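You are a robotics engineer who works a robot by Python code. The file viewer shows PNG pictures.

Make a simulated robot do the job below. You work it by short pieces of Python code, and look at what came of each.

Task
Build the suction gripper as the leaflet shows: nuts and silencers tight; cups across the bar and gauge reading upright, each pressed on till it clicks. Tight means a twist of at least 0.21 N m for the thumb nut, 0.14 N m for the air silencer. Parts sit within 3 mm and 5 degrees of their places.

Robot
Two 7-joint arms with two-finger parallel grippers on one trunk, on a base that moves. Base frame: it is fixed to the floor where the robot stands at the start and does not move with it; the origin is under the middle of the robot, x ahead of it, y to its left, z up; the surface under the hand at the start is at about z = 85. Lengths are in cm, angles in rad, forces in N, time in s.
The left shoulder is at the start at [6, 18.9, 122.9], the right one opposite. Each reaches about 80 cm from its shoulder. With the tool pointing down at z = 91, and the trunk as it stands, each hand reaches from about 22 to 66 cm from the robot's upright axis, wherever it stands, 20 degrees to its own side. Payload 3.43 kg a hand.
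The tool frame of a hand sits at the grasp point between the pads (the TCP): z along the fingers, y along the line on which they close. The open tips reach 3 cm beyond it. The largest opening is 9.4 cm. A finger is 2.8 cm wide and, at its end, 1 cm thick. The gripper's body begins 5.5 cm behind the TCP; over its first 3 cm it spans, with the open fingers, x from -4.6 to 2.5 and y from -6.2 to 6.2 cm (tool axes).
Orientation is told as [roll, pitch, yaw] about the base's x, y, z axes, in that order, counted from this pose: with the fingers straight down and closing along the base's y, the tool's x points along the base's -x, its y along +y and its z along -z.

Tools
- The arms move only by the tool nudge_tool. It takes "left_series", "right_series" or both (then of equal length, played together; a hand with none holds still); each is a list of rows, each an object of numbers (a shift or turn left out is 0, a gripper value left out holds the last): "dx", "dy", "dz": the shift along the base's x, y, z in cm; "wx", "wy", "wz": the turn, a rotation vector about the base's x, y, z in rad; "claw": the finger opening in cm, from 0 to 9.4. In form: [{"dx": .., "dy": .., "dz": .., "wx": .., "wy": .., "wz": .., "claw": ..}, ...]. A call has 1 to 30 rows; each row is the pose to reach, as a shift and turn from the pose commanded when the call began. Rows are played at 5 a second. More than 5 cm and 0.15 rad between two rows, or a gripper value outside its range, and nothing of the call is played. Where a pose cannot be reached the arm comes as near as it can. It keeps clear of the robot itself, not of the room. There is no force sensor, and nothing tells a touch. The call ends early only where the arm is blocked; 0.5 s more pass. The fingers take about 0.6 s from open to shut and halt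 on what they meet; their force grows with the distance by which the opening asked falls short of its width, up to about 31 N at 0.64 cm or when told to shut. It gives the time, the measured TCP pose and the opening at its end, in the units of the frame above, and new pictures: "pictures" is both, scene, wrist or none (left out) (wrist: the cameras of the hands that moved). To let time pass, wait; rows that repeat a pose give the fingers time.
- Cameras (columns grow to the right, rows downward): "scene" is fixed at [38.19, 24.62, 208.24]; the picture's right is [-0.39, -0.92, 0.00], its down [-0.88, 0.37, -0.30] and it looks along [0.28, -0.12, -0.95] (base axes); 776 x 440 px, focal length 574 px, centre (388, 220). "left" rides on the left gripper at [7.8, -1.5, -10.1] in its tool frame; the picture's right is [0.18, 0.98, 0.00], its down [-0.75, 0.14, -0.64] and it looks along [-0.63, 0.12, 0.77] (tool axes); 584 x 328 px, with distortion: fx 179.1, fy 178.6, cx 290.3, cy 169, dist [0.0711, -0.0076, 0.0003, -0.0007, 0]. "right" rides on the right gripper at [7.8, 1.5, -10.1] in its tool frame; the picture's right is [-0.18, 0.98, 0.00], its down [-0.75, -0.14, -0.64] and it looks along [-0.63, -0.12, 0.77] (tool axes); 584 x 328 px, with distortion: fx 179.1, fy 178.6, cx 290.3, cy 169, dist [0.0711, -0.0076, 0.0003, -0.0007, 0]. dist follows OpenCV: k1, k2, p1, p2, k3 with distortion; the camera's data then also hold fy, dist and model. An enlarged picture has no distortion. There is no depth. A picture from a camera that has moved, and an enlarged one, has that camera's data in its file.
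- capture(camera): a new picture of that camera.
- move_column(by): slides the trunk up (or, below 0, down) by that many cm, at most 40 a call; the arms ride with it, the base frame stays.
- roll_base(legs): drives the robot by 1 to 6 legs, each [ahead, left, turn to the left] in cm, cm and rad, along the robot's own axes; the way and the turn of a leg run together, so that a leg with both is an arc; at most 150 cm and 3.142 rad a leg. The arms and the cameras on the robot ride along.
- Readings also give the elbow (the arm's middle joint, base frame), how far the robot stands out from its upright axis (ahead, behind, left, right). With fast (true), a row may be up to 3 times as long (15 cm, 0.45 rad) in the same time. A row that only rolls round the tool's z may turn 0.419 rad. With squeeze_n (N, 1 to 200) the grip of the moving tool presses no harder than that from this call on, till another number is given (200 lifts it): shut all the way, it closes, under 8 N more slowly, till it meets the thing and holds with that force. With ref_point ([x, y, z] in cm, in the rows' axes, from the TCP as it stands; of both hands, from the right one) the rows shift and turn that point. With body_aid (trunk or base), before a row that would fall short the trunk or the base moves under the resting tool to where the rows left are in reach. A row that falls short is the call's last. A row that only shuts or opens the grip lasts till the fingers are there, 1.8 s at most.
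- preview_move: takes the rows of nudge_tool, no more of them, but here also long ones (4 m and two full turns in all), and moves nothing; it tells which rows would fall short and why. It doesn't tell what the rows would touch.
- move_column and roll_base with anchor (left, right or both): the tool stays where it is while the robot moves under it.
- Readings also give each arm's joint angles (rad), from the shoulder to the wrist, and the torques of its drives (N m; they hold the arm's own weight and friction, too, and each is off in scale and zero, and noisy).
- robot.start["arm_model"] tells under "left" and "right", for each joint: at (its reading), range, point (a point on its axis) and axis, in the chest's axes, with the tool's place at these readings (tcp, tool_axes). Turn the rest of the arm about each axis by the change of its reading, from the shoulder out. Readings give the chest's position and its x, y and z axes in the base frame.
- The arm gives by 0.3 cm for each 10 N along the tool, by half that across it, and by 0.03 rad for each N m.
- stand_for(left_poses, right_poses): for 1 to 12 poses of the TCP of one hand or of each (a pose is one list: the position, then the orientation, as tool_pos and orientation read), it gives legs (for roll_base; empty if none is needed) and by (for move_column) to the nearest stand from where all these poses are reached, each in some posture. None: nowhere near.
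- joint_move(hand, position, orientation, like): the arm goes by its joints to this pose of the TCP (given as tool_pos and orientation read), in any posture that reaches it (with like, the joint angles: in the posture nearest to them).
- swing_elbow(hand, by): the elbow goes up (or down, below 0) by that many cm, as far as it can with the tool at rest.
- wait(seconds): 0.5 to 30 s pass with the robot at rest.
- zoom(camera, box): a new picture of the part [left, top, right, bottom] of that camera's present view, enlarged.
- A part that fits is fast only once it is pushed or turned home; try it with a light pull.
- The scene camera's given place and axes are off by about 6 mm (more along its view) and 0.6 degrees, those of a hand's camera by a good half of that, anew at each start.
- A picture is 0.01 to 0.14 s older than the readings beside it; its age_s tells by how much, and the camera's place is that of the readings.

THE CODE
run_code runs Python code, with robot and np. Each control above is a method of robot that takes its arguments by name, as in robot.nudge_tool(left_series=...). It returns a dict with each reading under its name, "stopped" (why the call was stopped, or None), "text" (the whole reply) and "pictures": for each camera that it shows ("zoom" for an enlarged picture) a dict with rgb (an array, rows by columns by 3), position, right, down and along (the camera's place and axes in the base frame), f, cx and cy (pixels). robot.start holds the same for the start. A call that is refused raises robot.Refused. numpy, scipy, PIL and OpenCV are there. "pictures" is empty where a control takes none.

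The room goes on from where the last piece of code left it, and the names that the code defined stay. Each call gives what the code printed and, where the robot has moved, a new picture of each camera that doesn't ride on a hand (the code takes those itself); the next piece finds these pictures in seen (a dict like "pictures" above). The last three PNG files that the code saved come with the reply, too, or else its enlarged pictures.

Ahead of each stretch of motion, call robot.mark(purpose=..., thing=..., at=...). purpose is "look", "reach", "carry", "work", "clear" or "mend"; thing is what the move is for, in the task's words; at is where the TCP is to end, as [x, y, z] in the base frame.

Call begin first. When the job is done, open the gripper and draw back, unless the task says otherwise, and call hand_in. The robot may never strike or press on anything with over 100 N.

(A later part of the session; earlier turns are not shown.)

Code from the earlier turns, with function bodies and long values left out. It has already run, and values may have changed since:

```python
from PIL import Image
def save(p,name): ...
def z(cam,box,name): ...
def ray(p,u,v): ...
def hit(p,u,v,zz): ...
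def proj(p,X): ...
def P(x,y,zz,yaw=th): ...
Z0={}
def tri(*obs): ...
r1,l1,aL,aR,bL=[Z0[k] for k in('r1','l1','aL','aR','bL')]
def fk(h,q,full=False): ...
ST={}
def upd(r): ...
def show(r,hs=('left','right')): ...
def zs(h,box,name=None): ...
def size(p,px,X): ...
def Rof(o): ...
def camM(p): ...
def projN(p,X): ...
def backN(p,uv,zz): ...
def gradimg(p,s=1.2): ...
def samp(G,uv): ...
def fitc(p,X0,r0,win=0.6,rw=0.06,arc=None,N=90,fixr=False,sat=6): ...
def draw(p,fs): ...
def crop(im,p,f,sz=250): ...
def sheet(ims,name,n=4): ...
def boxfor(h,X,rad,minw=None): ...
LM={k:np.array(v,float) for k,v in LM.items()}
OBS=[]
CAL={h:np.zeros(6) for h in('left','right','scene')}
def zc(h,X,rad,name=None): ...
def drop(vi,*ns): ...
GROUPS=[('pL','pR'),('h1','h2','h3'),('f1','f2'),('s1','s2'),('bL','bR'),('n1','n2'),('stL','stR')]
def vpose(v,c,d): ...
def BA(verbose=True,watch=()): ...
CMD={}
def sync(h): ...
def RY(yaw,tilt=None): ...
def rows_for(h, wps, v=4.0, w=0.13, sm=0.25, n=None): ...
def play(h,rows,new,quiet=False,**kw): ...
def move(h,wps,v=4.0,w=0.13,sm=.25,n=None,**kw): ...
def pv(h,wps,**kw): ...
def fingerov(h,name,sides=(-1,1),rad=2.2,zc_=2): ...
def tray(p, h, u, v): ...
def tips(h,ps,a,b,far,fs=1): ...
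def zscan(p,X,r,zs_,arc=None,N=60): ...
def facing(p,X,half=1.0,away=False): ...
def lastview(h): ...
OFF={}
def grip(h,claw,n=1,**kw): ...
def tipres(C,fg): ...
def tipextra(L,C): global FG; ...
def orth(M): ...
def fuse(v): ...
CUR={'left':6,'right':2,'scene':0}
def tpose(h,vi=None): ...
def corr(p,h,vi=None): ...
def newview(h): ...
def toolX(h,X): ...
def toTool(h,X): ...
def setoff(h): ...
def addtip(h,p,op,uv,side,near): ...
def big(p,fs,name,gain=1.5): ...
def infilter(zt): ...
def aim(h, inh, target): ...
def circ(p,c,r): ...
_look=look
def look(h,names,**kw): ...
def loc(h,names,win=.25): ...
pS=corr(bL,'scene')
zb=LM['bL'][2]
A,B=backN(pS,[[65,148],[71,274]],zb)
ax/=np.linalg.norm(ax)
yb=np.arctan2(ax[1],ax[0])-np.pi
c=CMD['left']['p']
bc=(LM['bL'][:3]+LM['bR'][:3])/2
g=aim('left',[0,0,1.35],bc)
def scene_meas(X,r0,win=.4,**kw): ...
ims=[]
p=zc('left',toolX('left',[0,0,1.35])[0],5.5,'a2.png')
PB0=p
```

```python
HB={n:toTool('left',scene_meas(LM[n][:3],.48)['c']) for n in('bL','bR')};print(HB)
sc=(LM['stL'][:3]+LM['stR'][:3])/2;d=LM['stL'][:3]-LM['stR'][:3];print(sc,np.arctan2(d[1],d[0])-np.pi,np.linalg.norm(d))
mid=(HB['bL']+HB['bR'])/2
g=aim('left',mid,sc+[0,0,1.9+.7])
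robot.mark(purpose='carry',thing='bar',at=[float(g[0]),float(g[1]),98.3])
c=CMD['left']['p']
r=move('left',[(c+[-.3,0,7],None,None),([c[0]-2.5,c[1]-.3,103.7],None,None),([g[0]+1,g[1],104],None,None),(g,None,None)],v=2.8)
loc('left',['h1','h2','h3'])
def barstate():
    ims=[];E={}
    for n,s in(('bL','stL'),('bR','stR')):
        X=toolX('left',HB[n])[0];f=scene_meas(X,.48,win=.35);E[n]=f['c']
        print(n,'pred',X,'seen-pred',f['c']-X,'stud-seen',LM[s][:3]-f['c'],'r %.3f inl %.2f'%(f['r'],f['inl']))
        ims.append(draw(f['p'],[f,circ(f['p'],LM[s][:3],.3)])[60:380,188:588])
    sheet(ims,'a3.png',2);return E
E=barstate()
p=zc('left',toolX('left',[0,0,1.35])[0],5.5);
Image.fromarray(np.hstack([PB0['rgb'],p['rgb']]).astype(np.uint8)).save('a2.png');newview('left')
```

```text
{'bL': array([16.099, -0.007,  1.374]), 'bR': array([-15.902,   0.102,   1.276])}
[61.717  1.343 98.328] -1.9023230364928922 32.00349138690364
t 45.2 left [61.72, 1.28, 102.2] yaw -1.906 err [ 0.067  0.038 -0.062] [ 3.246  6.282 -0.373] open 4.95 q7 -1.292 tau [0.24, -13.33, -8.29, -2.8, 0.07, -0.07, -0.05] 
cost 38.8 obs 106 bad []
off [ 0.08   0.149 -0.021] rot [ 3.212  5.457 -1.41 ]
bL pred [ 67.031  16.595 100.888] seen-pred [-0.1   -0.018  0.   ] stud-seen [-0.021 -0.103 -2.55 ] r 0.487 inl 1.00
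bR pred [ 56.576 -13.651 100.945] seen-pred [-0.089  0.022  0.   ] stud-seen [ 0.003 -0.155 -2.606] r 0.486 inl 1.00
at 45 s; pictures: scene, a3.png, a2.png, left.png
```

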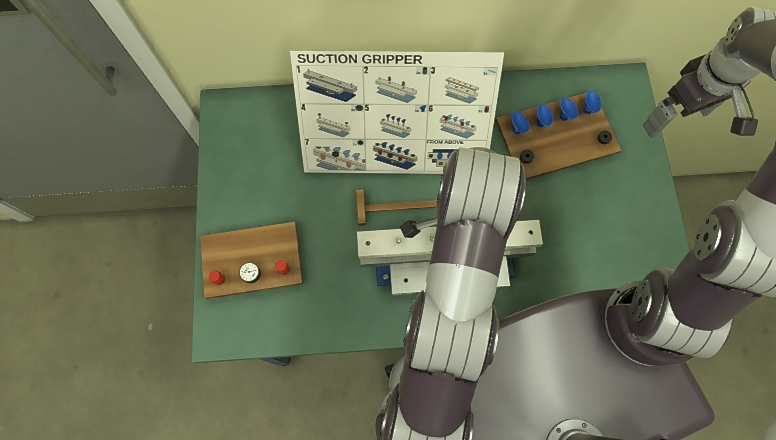

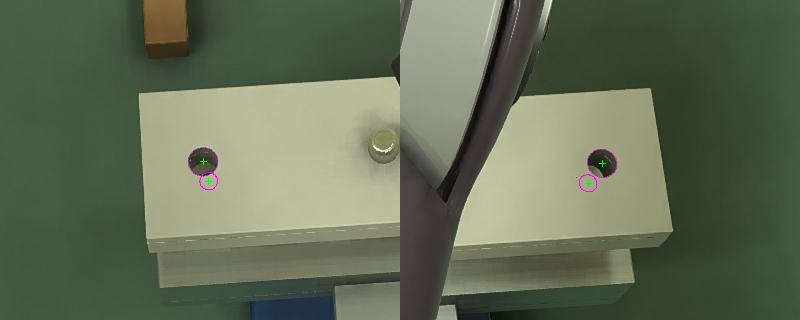

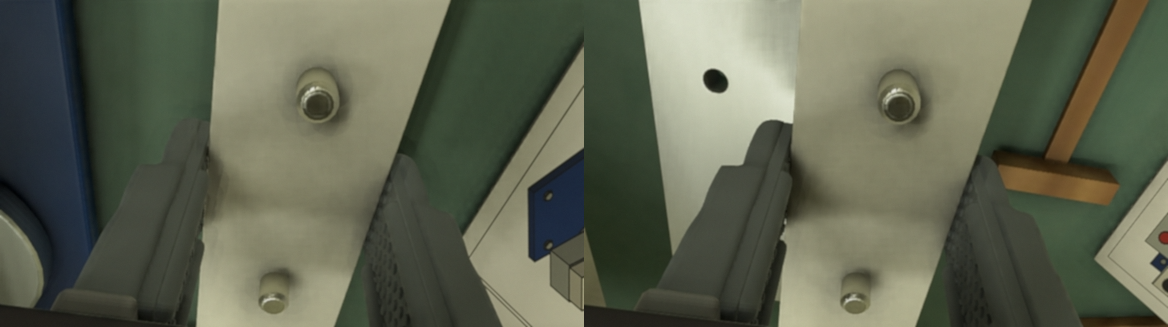

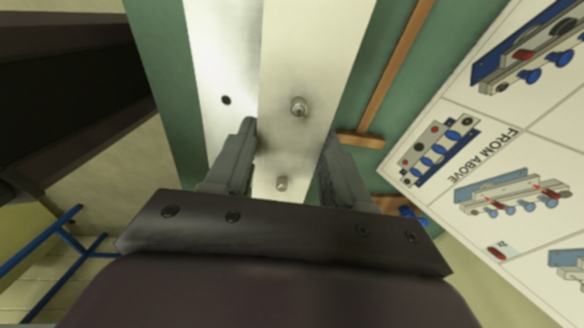

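```python
def barfix(E,dz,k=1):
    eL=LM['stL'][:2]-E['bL'][:2];eR=LM['stR'][:2]-E['bR'][:2];a=ax[:2];nrm=np.array([-a[1],a[0]])
    dy=((eL-eR)@nrm)/32;m=(eL+eR)/2;print('shift',m,'turn',dy)
    return (CMD['left']['p']+np.r_[m*k,dz],CMD['left']['yaw']+dy*k,None)
r=move('left',[barfix(E,-.5)],n=2)
loc('left',['h1','h2','h3']);E=barstate();barfix(E,0);
```

```text
shift [-0.009 -0.129] turn 0.0012159187246087745
t 45.9 left [61.77, 1.15, 101.77] yaw -1.904 err [0.126 0.038 0.008] [ 3.532  4.065 -2.587] open 4.95 q7 -1.288 tau [0.28, -13.57, -8.57, -2.67, 0.01, -0.1, -0.04] 
cost 39.3 obs 107 bad []
off [0.177 0.096 0.049] rot [ 3.427  5.035 -2.297]
bL pred [ 67.114  16.414 100.463] seen-pred [-0.129 -0.034  0.   ] stud-seen [-0.069  0.095 -2.128] r 0.487 inl 1.00
bR pred [ 56.669 -13.834 100.509] seen-pred [-0.114  0.014  0.   ] stud-seen [-0.057  0.038 -2.174] r 0.484 inl 1.00
shift [-0.063  0.067] turn 0.0009181797414406751
at 46 s; pictures: scene, a1.png, scene.png, a3.png
```

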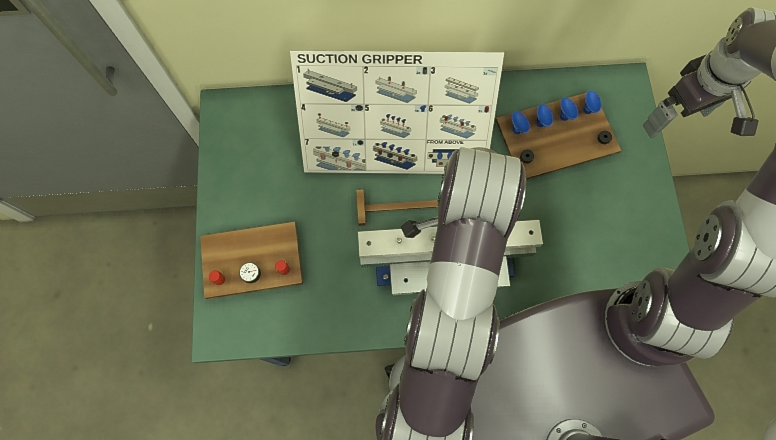

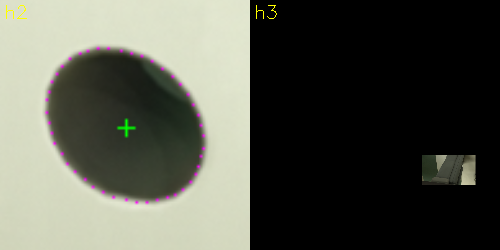

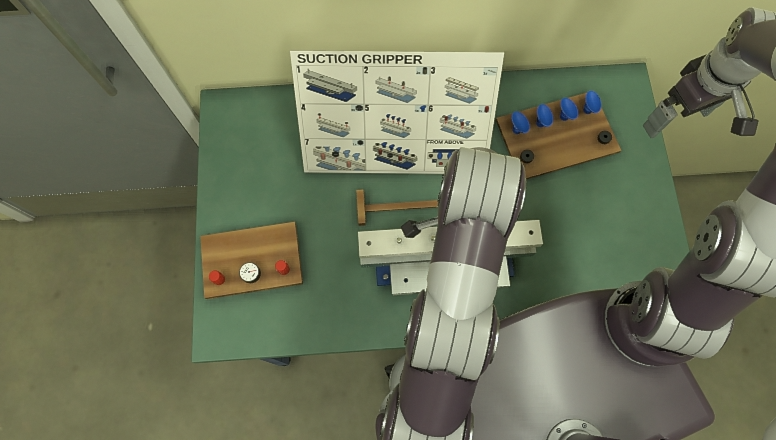

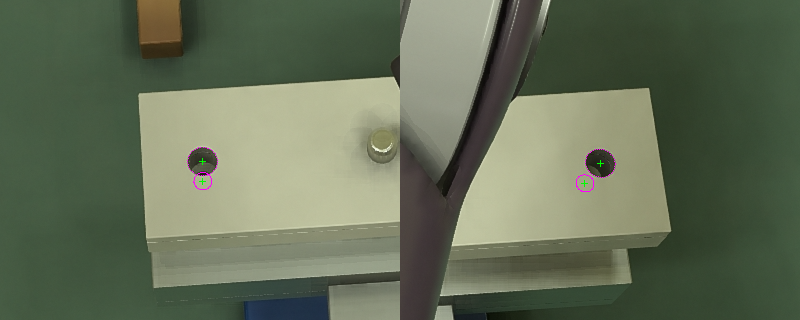

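```python
w=barfix(E,-.15,.7);w2=(w[0]+[0,0,-1.0],w[1],None)
r=move('left',[w,w2],v=.4,sm=.05)
loc('left',['h2']);E=barstate();barfix(E,0);
p=zc('left',toolX('left',[0,0,1.35])[0],5.5);
Image.fromarray(np.hstack([PB0['rgb'],p['rgb']]).astype(np.uint8)).save('a2.png')
```

```text
shift [-0.063  0.067] turn 0.0009181797414406751
t 47.2 left [61.61, 1.29, 100.78] yaw -1.904 err [0.01  0.131 0.168] [ 3.531  4.066 -3.23 ] open 4.95 q7 -1.288 tau [0.16, -12.71, -8.28, -3.18, -0.05, -0.03, 0.0] 
cost 41.4 obs 108 bad []
off [0.094 0.137 0.102] rot [ 4.378  3.869 -3.494]
bL pred [66.997 16.501 99.387] seen-pred [-0.119 -0.013  0.   ] stud-seen [ 0.026 -0.01  -1.044] r 0.484 inl 1.00
bR pred [ 56.535 -13.742  99.392] seen-pred [-0.084  0.028  0.   ] stud-seen [ 0.031 -0.06  -1.049] r 0.491 inl 1.00
shift [ 0.028 -0.035] turn 0.0006479300250332107
at 47 s; pictures: scene, scene.png, a3.png, a2.png
```

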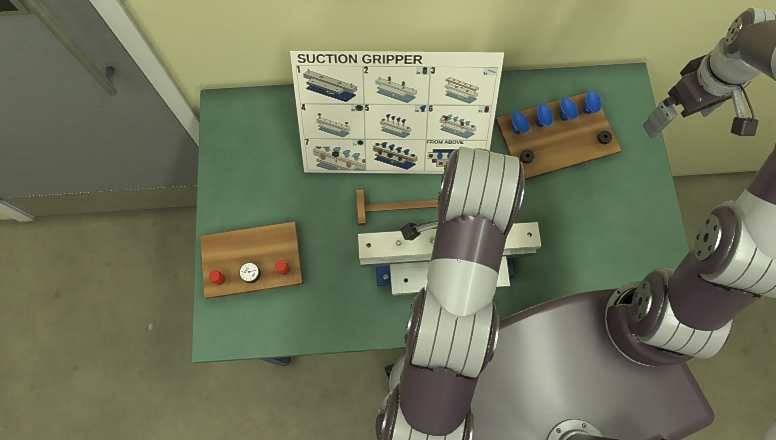

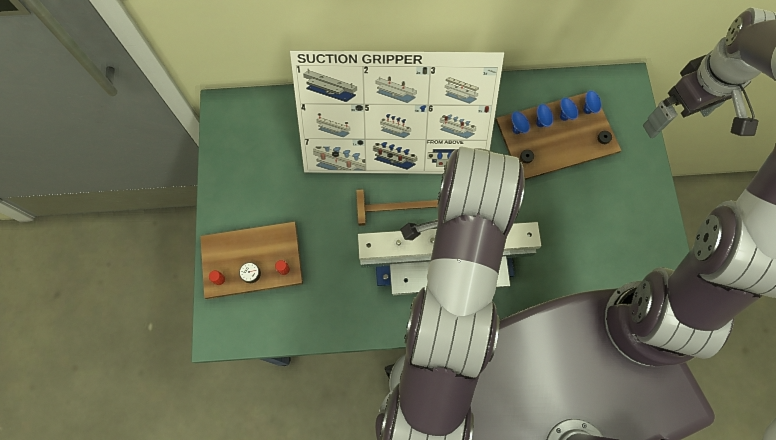

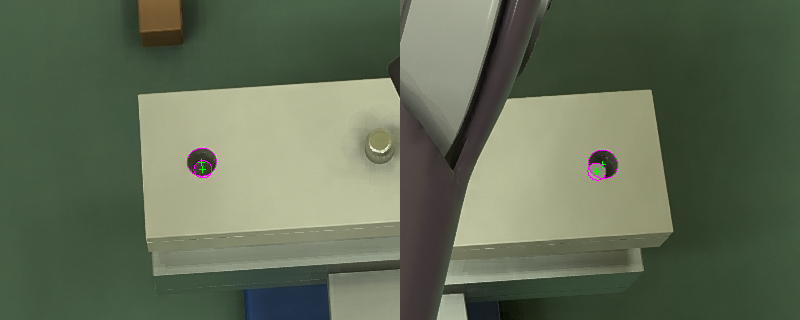

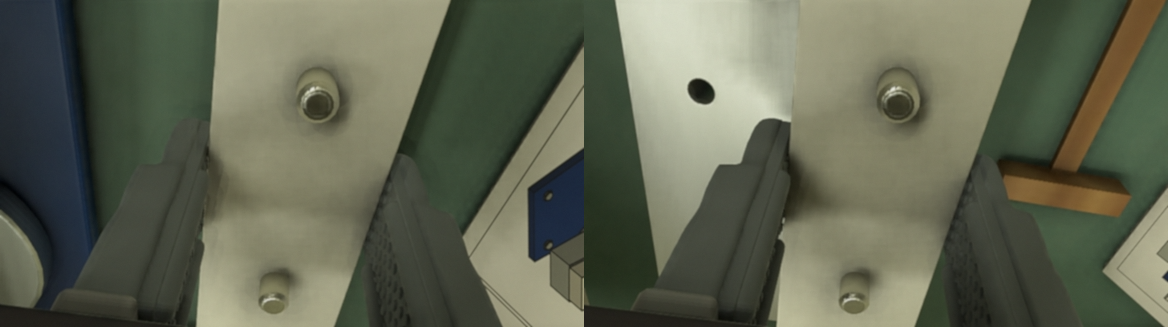

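```python
c=CMD['left']['p']
r=move('left',[(c+[0.01,-.02,-2.65],None,None)],v=.6)
loc('left',['h2']);E=barstate();barfix(E,0);
p=zc('left',toolX('left',[0,0,1.35])[0],5.5);
Image.fromarray(np.hstack([PB0['rgb'],p['rgb']]).astype(np.uint8)).save('a2.png')
newview('right');zs('right',[390,0,584,110],'a1.png');
```

```text
t 48.6 left [61.7, 1.18, 98.4] yaw -1.904 err [0.09  0.041 0.438] [ 3.817  1.852 -1.23 ] open 5.02 q7 -1.271 tau [0.25, -9.37, -5.85, -2.53, -0.33, -0.32, 0.03] 
cost 44.9 obs 109 bad []
off [-0.     0.102  0.456] rot [ 4.048  1.459 -1.254]
bL pred [66.882 16.458 97.099] seen-pred [ 0.304 -0.066  0.   ] stud-seen [-0.27   0.082  1.238] r 0.406 inl 0.68
bR pred [ 56.488 -13.809  97.089] seen-pred [-0.09  -0.003  0.   ] stud-seen [0.098 0.029 1.249] r 0.509 inl 0.64
shift [-0.086  0.055] turn 0.011440037225302655
at 49 s; pictures: scene, a2.png, right.png, a1.png
```

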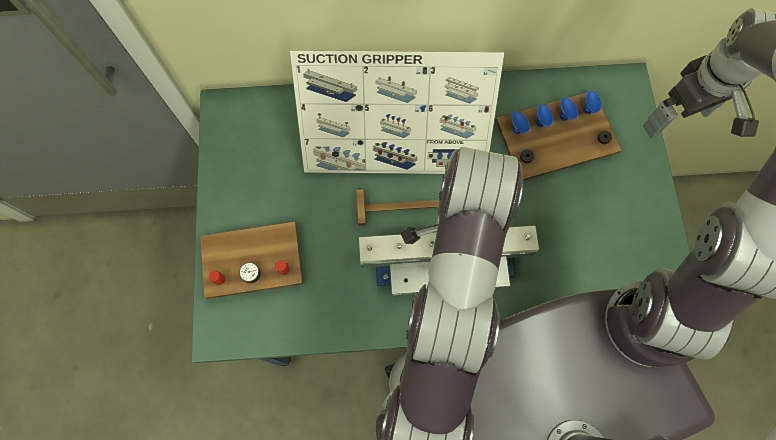

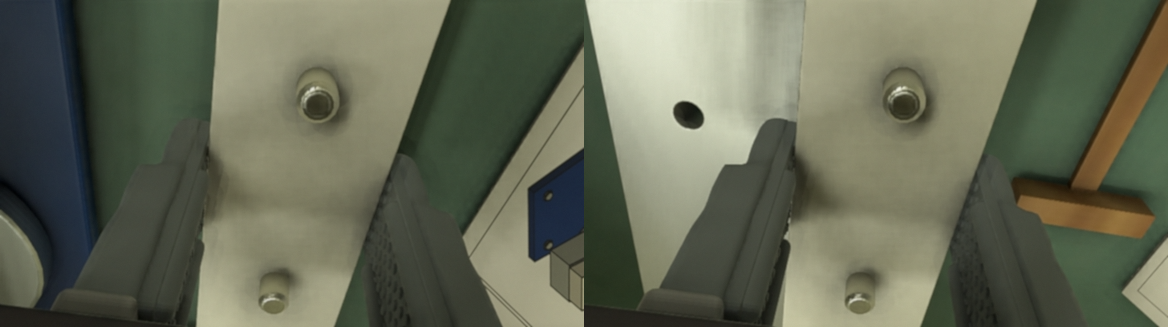

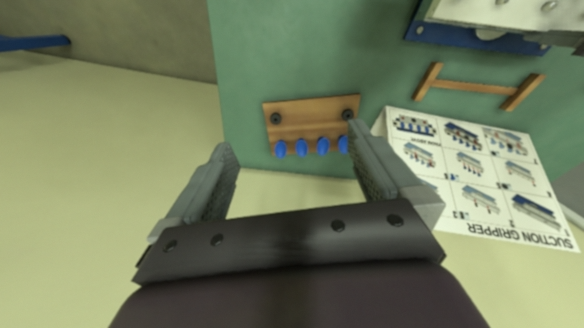

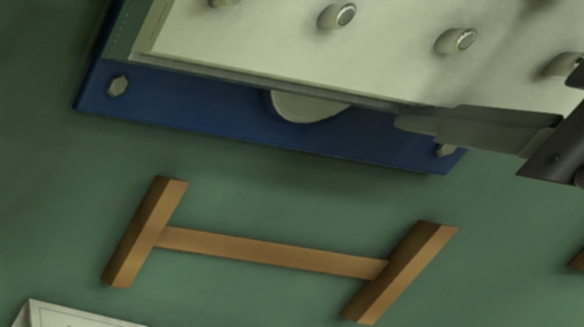

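```python
FPR=fingerov('right','a1.png')
pS=corr(Z0['tR1'],'scene',0)
for n in('n1','n2'):
    X=LM[n][:3];f=fitc(pS,X,1.5,win=.15,rw=.08,arc=facing(pS,X,1.2,True));print(n,f['c'],f['r'],zscan(pS,X,1.55,np.arange(86,88.3,.02),facing(pS,X)))
```

```text
n1 [ 75.368 -25.919  88.065] 1.5059162670546282 [(87.04, 0.97), (88.26, 0.8), (86.42, 0.63)]
n2 [ 72.624 -44.723  88.065] 1.5126027953346128 [(87.04, 0.93), (88.22, 0.86), (86.48, 0.73), (87.42, 0.28)]
at 49 s; pictures: right.png, a1.png
```

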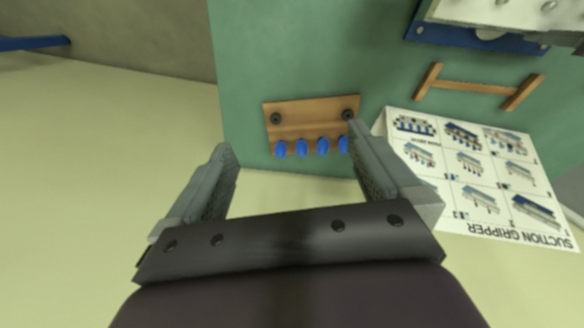

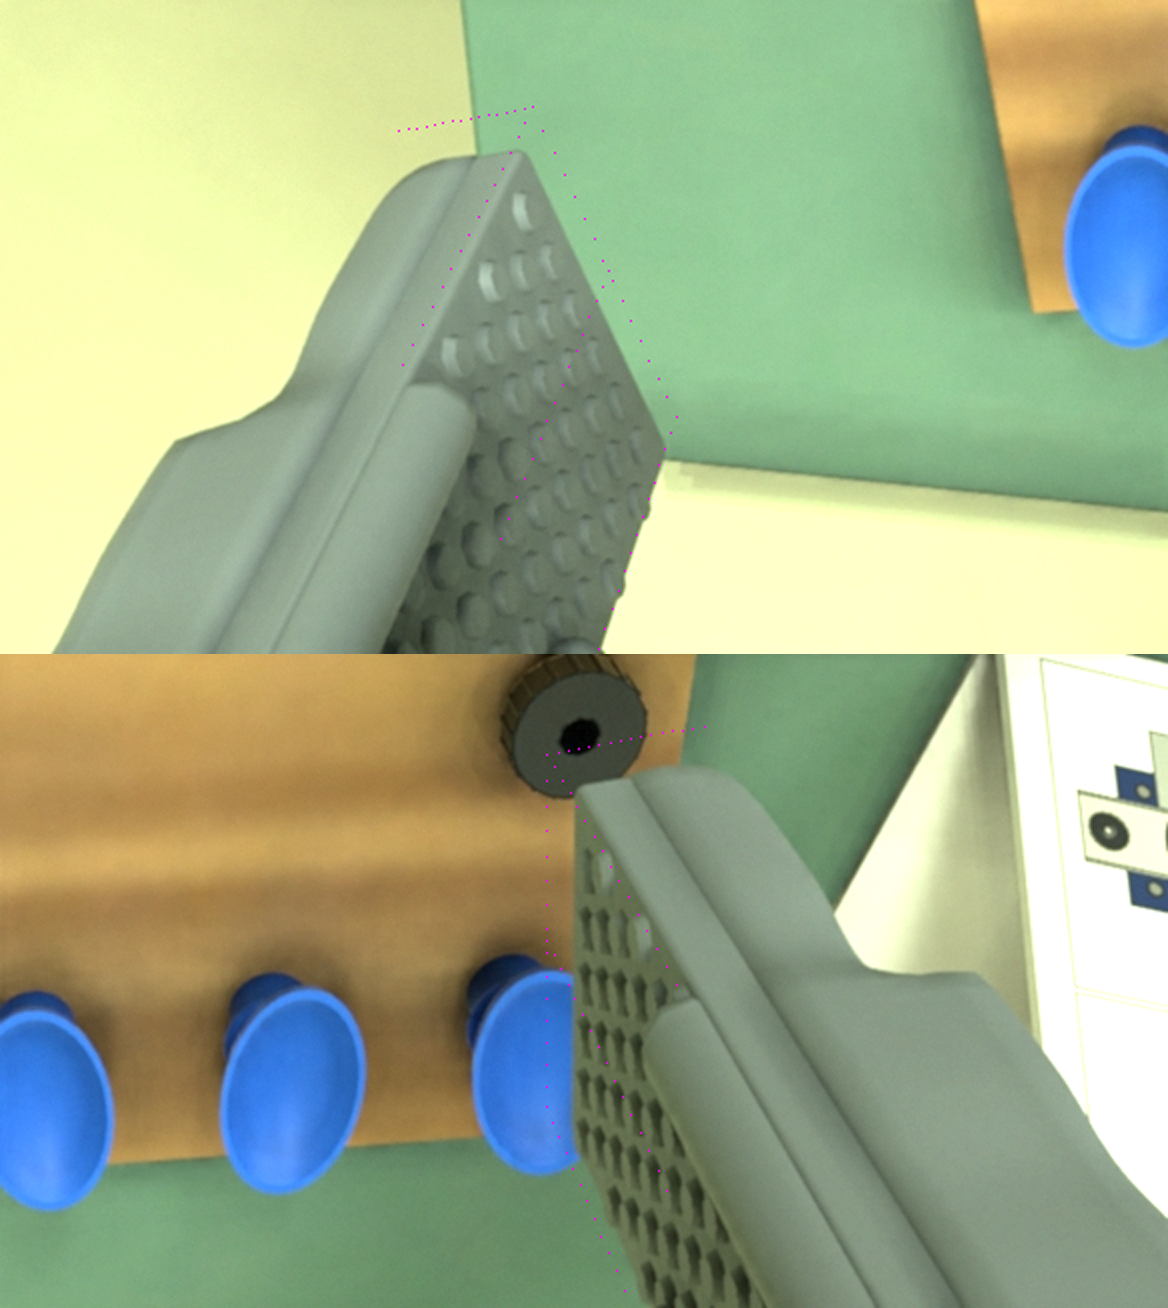

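```python
op=ST['r']['right_opening']
addtip('right',FPR[0],op,(520/2,151/2),-1,1);addtip('right',FPR[0],op,(666/2,449/2),-1,-1);addtip('right',FPR[1],op,(577/2,133/2),1,1);addtip('right',FPR[1],op,(576/2,492/2),1,-1)
BA(verbose=False);print(CAL,ST['fg'],tipres(CAL,ST['fg']))
sync('right')
def move2(wl,wr,kl={},kr={},delay=(0,0),**kw):
    rl,nl=rows_for('left',wl,**kl);rr,nr=rows_for('right',wr,**kr)
    rl=[dict(claw=float(CMD['left']['claw']))]*delay[0]+rl;rr=[dict(claw=float(CMD['right']['claw']))]*delay[1]+rr
    n=max(len(rl),len(rr));rl+=[rl[-1]]*(n-len(rl));rr+=[rr[-1]]*(n-len(rr))
    r=upd(robot.nudge_tool(left_series=rl,right_series=rr,**kw));CMD['left']=nl;CMD['right']=nr;show(r);return r
robot.mark(purpose='clear',thing='bar',at=[61.7,1.2,102.5])
c=CMD['left']['p']
r=move('left',[(c+[0,0,.4],None,6.6)],n=2)
n2=LM['n2'][:3]
robot.mark(purpose='reach',thing='thumb nut',at=[float(n2[0]),float(n2[1]),90.0])
r=move2([(c+[0,0,7],None,None),([62,12,108],-1.4,None),([66,42,108],-0.33,5.5)],[([70,-42,104],1.2,6.5)],kr=dict(v=3))
o=look('right',['n1','n2','stR','h3','h2'],win=.5,name='a1.png')
o=look('left',['stL','stR','h1','h2','h3','s1','s2','g'],win=.3,name='a2.png')
```

```text
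cost 53.6 obs 109 bad []
{'left': array([ 0.122,  0.145,  0.229, -0.004,  0.001,  0.001]), 'right': array([ 0.056, -0.266, -0.236,  0.001, -0.001,  0.006]), 'scene': array([ 0.303, -0.206, -0.722,  0.003, -0.   ,  0.005])} [1.379 0.098 2.718] [ 0.334 -0.138  0.118 -0.365 -0.291  1.005 -0.239  0.101 -0.409 -0.412
  0.117 -0.245 -0.497  0.83   0.477  0.855 -0.412 -1.782  0.286 -0.129]
t 49.6 left [61.71, 1.21, 98.4] yaw -1.904 err [0.1   0.071 0.038] [ 4.472  3.742 -1.227] open 6.59 q7 -1.274 tau [0.23, -11.92, -7.32, -2.04, 0.13, 0.01, -0.05] 
t 53.9 stopped None
left [66.03, 42.13, 108.09] [-0.002, 0.0, -0.329] open 5.54 q [0.574, 0.66, 0.169, 1.864, 0.005, 0.447, -0.908] tau [-0.25, -11.98, -8.08, -4.11, 0.01, -0.06, 0.03]
right [70.03, -41.89, 104.22] [0.0, 0.0, 1.206] open 6.47 q [0.606, 0.892, 0.124, 1.587, 0.0, 0.538, -1.813] tau [0.59, -20.78, -12.37, -3.42, -0.02, 0.05, -0.02]
25 n1 [ 75.297 -25.868  88.076] d [-0.056  0.071] r 0.416 inl 1.00
25 n2 [ 72.569 -44.706  88.076] d [-0.042  0.046] r 0.444 inl 0.74
25 stR [ 56.414 -14.336  98.348] d [-0.069 -0.548] r 0.257 inl 0.42
25 h3 [52.564 -5.04  93.923] d [-0.147  0.046] r 0.451 inl 0.43
25 h2 [55.435  3.612 93.922] d [-0.205  0.188] r 0.412 inl 0.39
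  dropped stR
  dropped h3
  dropped h2
26 stL [67.026 16.399 98.347] d [ 0.113 -0.072] r 0.295 inl 0.87
stR out of view
h1 out of view
h2 out of view
h3 out of view
26 s1 [75.417 47.833 91.001] d [-0.232 -0.364] r 0.956 inl 0.39
26 s2 [72.413 34.617 91.001] d [0.123 0.009] r 1.066 inl 0.34
26 g [74.099 41.354 89.621] d [ 0.113 -0.039] r 1.922 inl 1.00
  dropped s1
  dropped s2
at 54 s; pictures: scene, a1.png, left.png, a2.png
```

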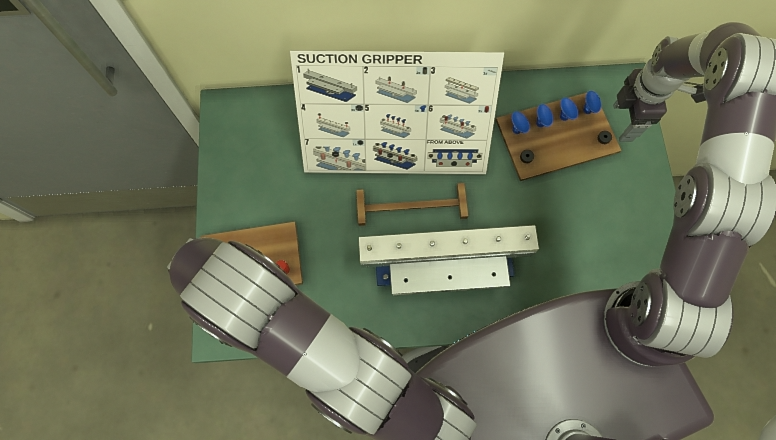

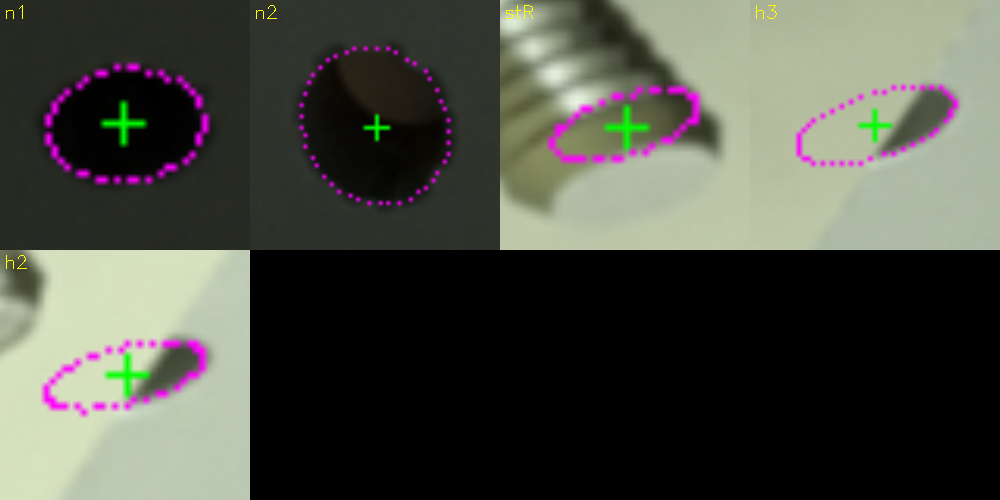

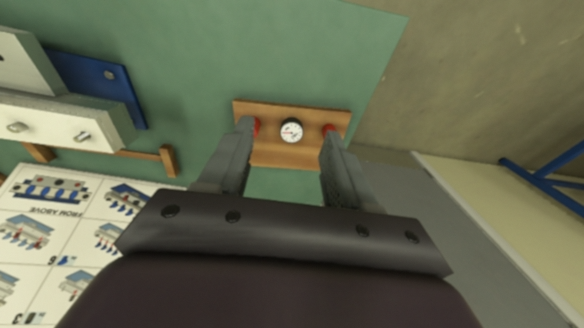

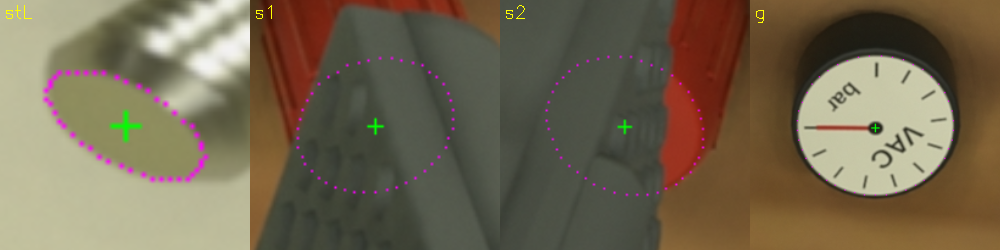

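```python
sc=(LM['stL'][:3]+LM['stR'][:3])/2;ax=LM['stL'][:3]-LM['stR'][:3];ax/=np.linalg.norm(ax)
for i,s in enumerate([10.03,3.34,-3.34,-10.03]): LM['sp%d'%(i+1)]=np.r_[sc+ax*s,.33];LM['sp%d'%(i+1)][2]=98.3
o=look('scene',['sp1','sp2','sp3','sp4'],win=.25,name='a1.png',rw=.1)
o=look('right',['stR'],win=.9,name='a2.png')
CUPP={}
CUPP['v25']=zc('right',[81.7,-35.5,89],9,'a2.png')
CUPP['c4a']=zc('right',[81,-44.3,89],3);CUPP['c3a']=zc('right',[81.3,-38.5,89],3)
p=zc('scene',sc,19,'a3.png')
```

```text
0 sp1 [64.831 10.861 98.3  ] d [-0.135  0.037] r 0.349 inl 0.72
0 sp2 [62.661  4.539 98.3  ] d [-0.125  0.039] r 0.350 inl 0.87
0 sp3 [60.48  -1.784 98.3  ] d [-0.13   0.031] r 0.346 inl 0.87
0 sp4 [58.312 -8.1   98.3  ] d [-0.117  0.04 ] r 0.345 inl 0.83
25 stR [ 56.414 -14.339  98.348] d [-0.069 -0.552] r 0.257 inl 0.40
  dropped stR
at 54 s; pictures: right.png, a2.png, a3.png
```

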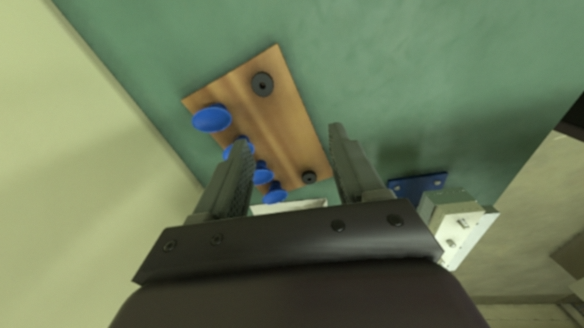

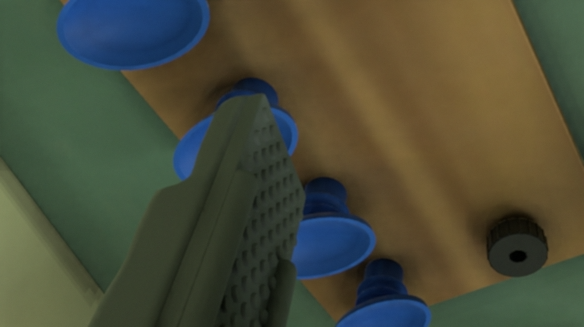

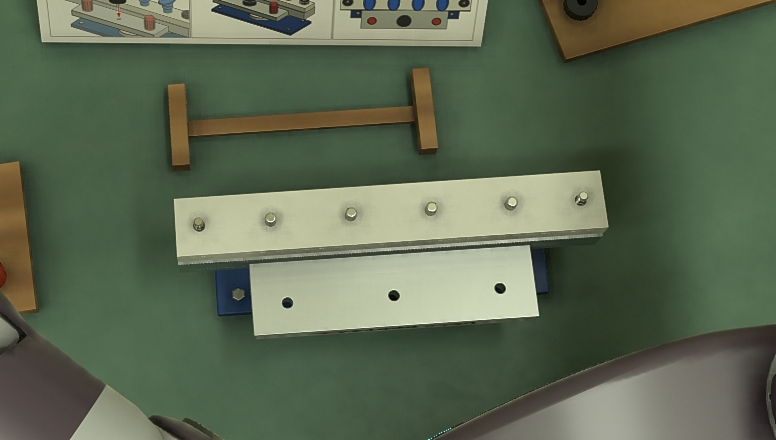

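```python
OBS[:]=[o for o in OBS if not o['n'].startswith('sp')]
BA(verbose=False);setoff('right')
n2=LM['n2'][:3];g=n2-OFF['right']
pv('right',[([g[0],g[1],96],2.1,5.6),([g[0],g[1],92.7],2.15,5.5)])
r=move('right',[([g[0],g[1],96],2.1,5.6),([g[0],g[1],92.7],2.15,5.5)],v=2.5)
o=look('right',['n1','n2'],win=.4,name='a1.png')
BA(verbose=False,watch=('n1','n2'));print(CAL['right']);setoff('right');print(toTool('right',LM['n2'][:3]))
p=zc('right',LM['n2'][:3],3.2);X=LM['n2'][:3]
print(zscan(p,X,1.55,np.arange(86,88.3,.02),facing(p,X)))
big(p,[circ(p,X,1.5),circ(p,X-[0,0,1.2],1.55)],'a2.png',2)
FPR=fingerov('right','a3.png')
```

```text
cost 56.2 obs 113 bad []
off [0.05  0.12  0.177] rot [-0.733 -0.87   5.667]
10 every row is in reach
t 56.5 right [72.47, -44.65, 92.79] yaw 2.150 err [-0.058  0.209  0.09 ] [ 3.566 -3.644 -4.002] open 5.52 q7 -2.787 tau [0.58, -23.83, -11.76, -2.86, -0.06, -0.14, -0.01] 
27 n1 [ -374.1   -2025.237    88.081] d [ -449.424 -1999.306] r 2050.072 inl 0.00
27 n2 [ 72.633 -44.742  88.081] d [ 0.055 -0.003] r 0.429 inl 0.67
  dropped n1
n1 [ 75.336 -25.93   88.078] sd [0.033 0.03  0.149]
n2 [ 72.597 -44.739  88.077] sd [0.038 0.04  0.15 ]
cost 56.7 obs 114 bad []
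[ 0.066 -0.259 -0.23   0.002 -0.001  0.006]
off [-0.105  0.179  0.11 ] rot [ 4.042 -3.582 -4.231]
[ 0.15  -0.09   4.733]
[(87.0, 0.73), (88.14, 0.6), (86.16, 0.53), (87.14, 0.53)]
at 57 s; pictures: scene, a2.png, right.png, a3.png
```

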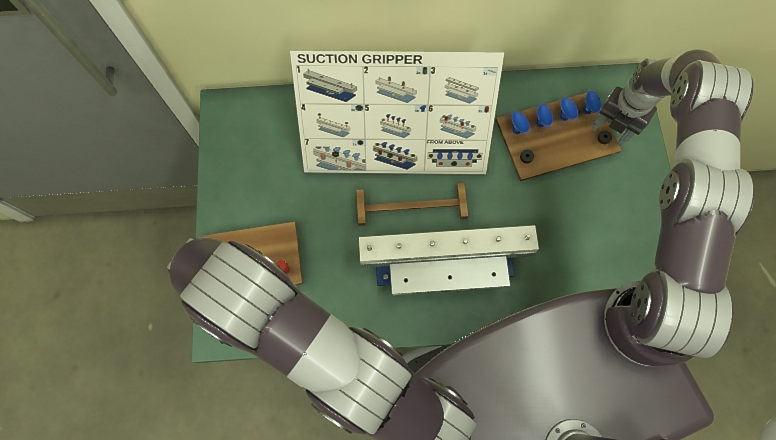

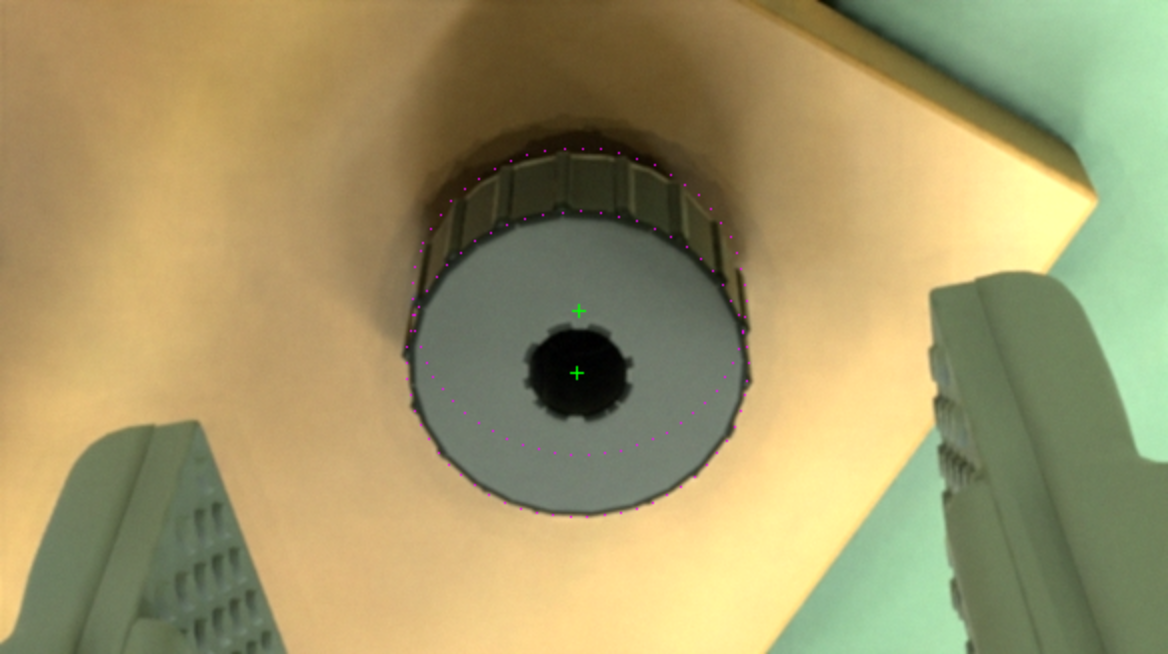

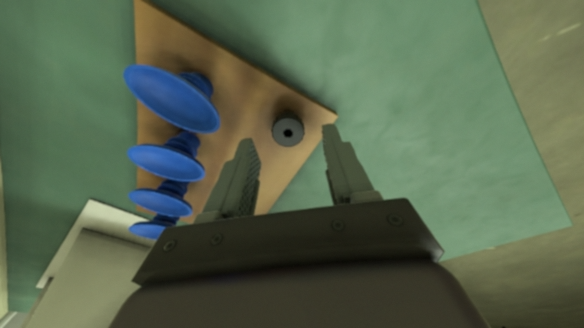

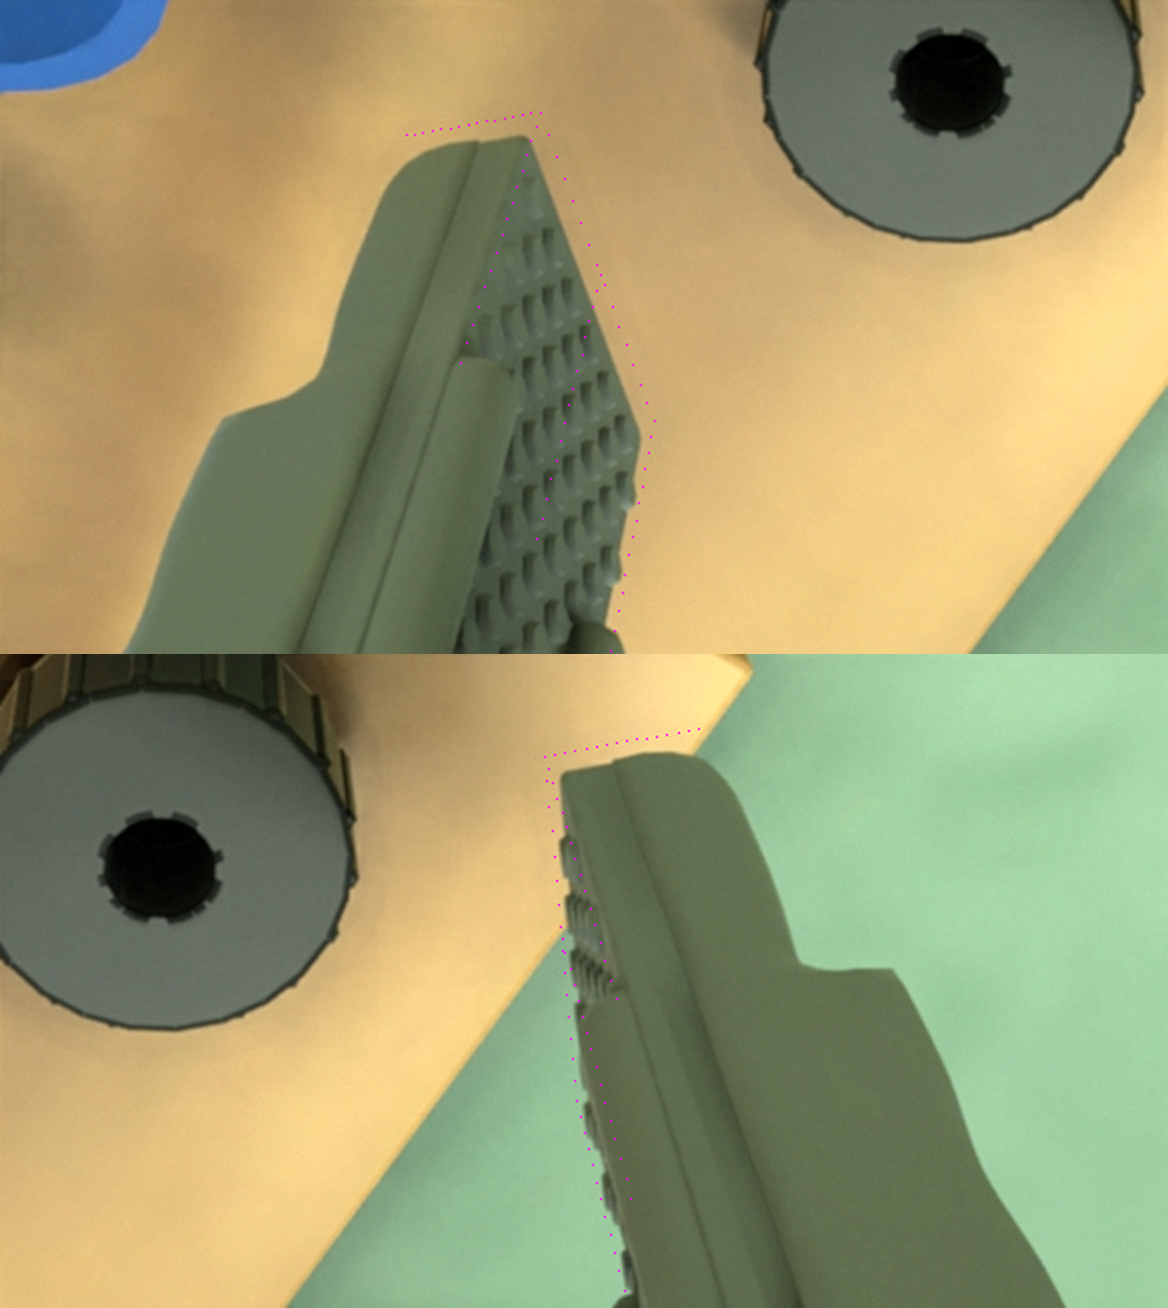

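```python
op=ST['r']['right_opening']
addtip('right',FPR[0],op,(527/2,137/2),-1,1);addtip('right',FPR[0],op,(641/2,435/2),-1,-1);addtip('right',FPR[1],op,(562/2,120/2),1,1)
CUPP['v27']=zc('right',[81.3,-40,89],7)
BA(verbose=False);print(CAL['right'],ST['fg']);FG=ST['fg']
g=aim('right',[0,0,1.83],LM['n2'][:3])
r=move('right',[(g+[0,0,1.3],None,4.5),(g,None,4.2)],v=1.3)
r=grip('right',0,squeeze_n=15)
def innut(zt=1.83,name='a2.png'):
    newview('right');X=toolX('right',[0,0,zt])[0];p=zc('right',X,2.4)
    fh=fitc(p,X,.43,win=.35,rw=.05);fo=fitc(p,fh['c'],1.48,win=.1,rw=.02)
    print('hole',toTool('right',fh['c']),'%.3f %.2f'%(fh['r'],fh['inl']),'outer',toTool('right',fo['c']),'%.3f %.2f'%(fo['r'],fo['inl']))
    big(p,[fh,fo],name,2);return toTool('right',fo['c']),fo['r'],p
o=innut()
print(toTool('right',LM['n2'][:3]))
```

```text
cost 61.9 obs 114 bad []
[ 0.061 -0.251 -0.238  0.002 -0.002  0.006] [1.373 0.091 2.723]
t 58.0 right [72.51, -44.82, 89.94] yaw 2.150 err [-0.19   0.099  0.138] [ 5.803 -3.365  4.991] open 4.24 q7 -2.796 tau [0.62, -22.98, -12.85, -3.8, -0.15, 0.05, -0.02] 
t 59.0 right [72.54, -44.81, 89.93] yaw 2.150 err [-0.16   0.109  0.128] [ 6.925 -1.43   4.987] open 2.71 q7 -2.793 tau [0.05, -23.13, -12.8, -3.34, -0.01, 0.0, -0.04] 
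hole [-0.004 -0.006  1.83 ] 0.450 0.51 outer [-0.002  0.001  1.83 ] 1.453 0.68
[-0.052 -0.094  1.851]
at 59 s; pictures: scene, right.png, a2.png
```

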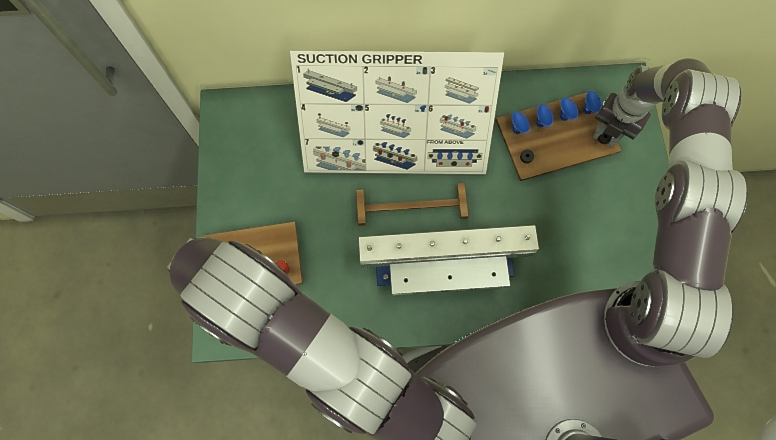

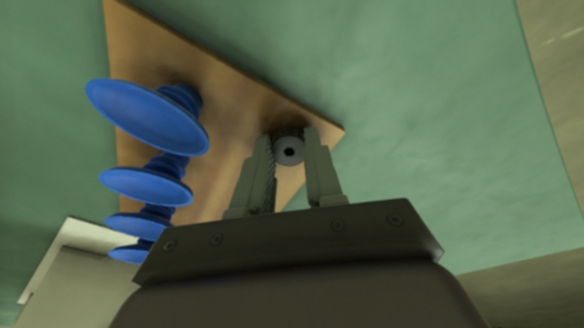

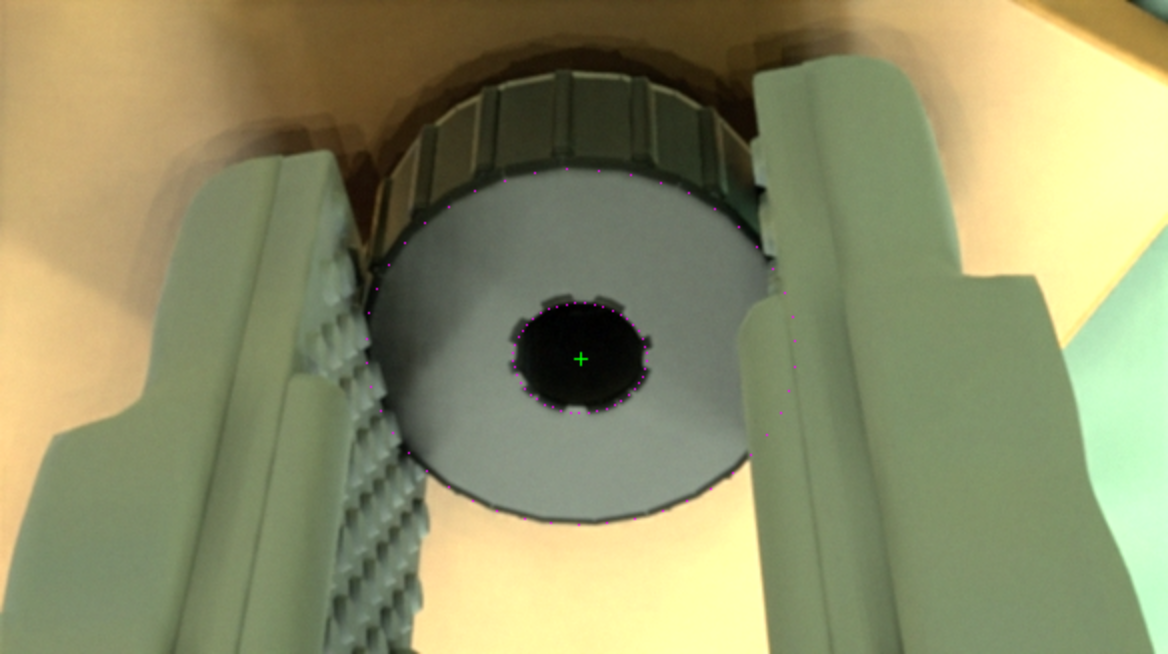

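```python
CUPP['v28']=zc('right',[81.3,-40,89],7)
t=LM['stR'][:3];c=CMD['right']['p']
robot.mark(purpose='carry',thing='thumb nut',at=[float(t[0]),float(t[1]),101.3])
wp=[(c+[-.5,0,5],None,None),([64,-30,105.5],2.55,None),([t[0],t[1],105.6],2.95,None)]
pv('right',wp)
r=move('right',wp)
o=look('right',['stR','h3','h2','h1','stL','n1','sp4','sp3'],win=.3,name='a1.png',rw=.1)
```

```text
13 every row is in reach
t 62.7 right [56.25, -13.51, 105.7] yaw 2.950 err [-0.232  0.271  0.1  ] [-4.692 -3.16  -2.008] open 2.74 q7 -2.92 tau [0.52, -11.68, -7.95, -0.22, -0.07, -0.05, -0.11] 
29 stR [ 56.493 -13.745  98.348] d [0.011 0.036] r 0.292 inl 0.98
29 h3 [52.691 -4.985 93.926] d [-0.022  0.095] r 0.477 inl 1.00
29 h2 [55.632  3.576 93.926] d [-0.012  0.149] r 0.477 inl 1.00
29 h1 [58.58  12.136 93.926] d [0.007 0.199] r 0.471 inl 1.00
stL out of view
n1 out of view
29 sp4 [58.412 -8.21  98.3  ] d [-0.017 -0.07 ] r 0.334 inl 0.50
29 sp3 [60.61  -1.874 98.3  ] d [ 0.    -0.058] r 0.311 inl 0.91
at 63 s; pictures: scene, right.png, a1.png
```

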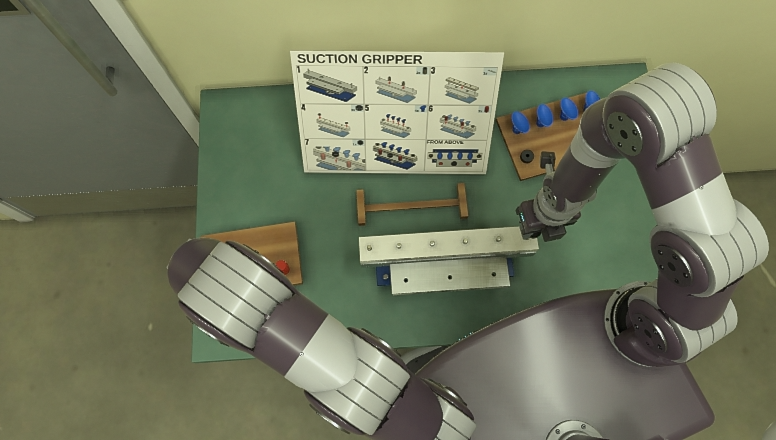

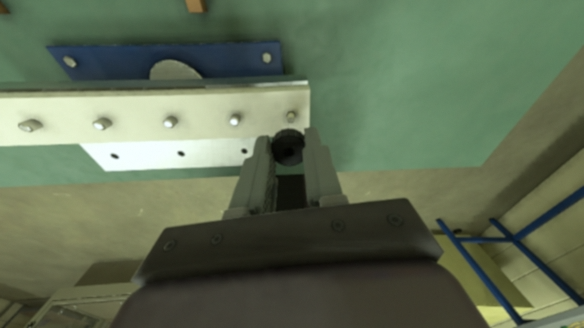

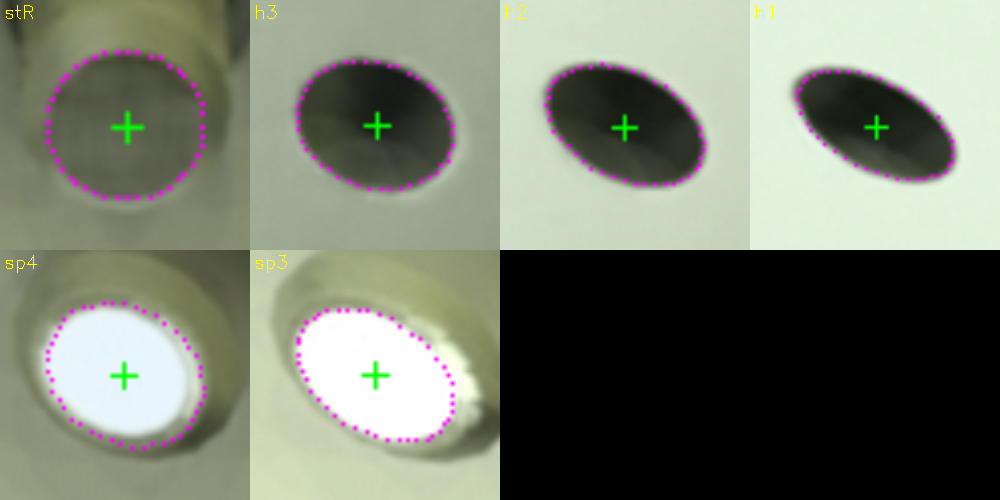

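```python
o=look('scene',['sp1','sp2','sp3','sp4'],win=.25,name='a1.png',rw=.1)
for o_ in OBS:
    if o_['n'].startswith('sp'): o_['s']=.03
BA(verbose=False,watch=('sp1','sp2','sp3','sp4','stR'));print(CAL['right']);setoff('right')
nh,_,_=innut()
nb=nh+[0,0,1.2]
g=aim('right',nb,LM['stR'][:3]+[0,0,.25]);print(g-CMD['right']['p'])
r=move('right',[(g+[0,0,1],None,None),(g,None,None)],v=1.5)
loc('right',['h3','h2','h1','sp4','sp3'])
print('stud in tool',toTool('right',LM['stR'][:3]),nb)
p=zc('right',toolX('right',[0,0,3])[0],2.6);big(p,[circ(p,LM['stR'][:3]-[0,0,1.2],.5),circ(p,toolX('right',nb)[0],1.5)],'a2.png',2)
```

```text
0 sp1 [64.837 10.86  98.3  ] d [-0.13   0.036] r 0.349 inl 0.72
0 sp2 [62.668  4.541 98.3  ] d [-0.119  0.041] r 0.353 inl 0.84
0 sp3 [60.5  -1.79 98.3 ] d [-0.11   0.025] r 0.361 inl 0.82
0 sp4 [58.341 -8.111 98.3  ] d [-0.088  0.029] r 0.376 inl 0.66
  dropped sp4
sp1 [64.885 10.839 98.126] sd [0.042 0.039 0.152]
sp2 [62.713  4.509 98.126] sd [0.042 0.04  0.152]
sp3 [60.551 -1.83  98.126] sd [0.031 0.034 0.152]
sp4 [58.348 -8.191 98.126] sd [0.043 0.049 0.152]
stR [ 56.489 -13.782  98.353] sd [0.023 0.024 0.142]
cost 64.4 obs 123 bad []
[ 0.049 -0.241 -0.208  0.003 -0.001  0.007]
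off [-0.158  0.25   0.071] rot [-5.333 -2.887 -1.242]
hole [-0.002  0.019  1.83 ] 0.452 0.53 outer [-0.002 -0.002  1.83 ] 1.442 0.74
[ 0.158 -0.237 -4.038]
t 64.1 right [56.42, -13.99, 101.94] yaw 2.950 err [-0.22   0.028  0.378] [ 1.202 -4.308  0.004] open 2.74 q7 -2.84 tau [0.42, -11.13, -6.87, -0.26, -0.03, -0.16, -0.14] 
cost 66.3 obs 128 bad []
off [-0.238  0.054  0.381] rot [ 0.452 -5.159 -0.901]
stud in tool [ 0.033 -0.189  3.593] [-0.002 -0.002  3.03 ]
at 64 s; pictures: scene, right.png, a1.png, a2.png
```

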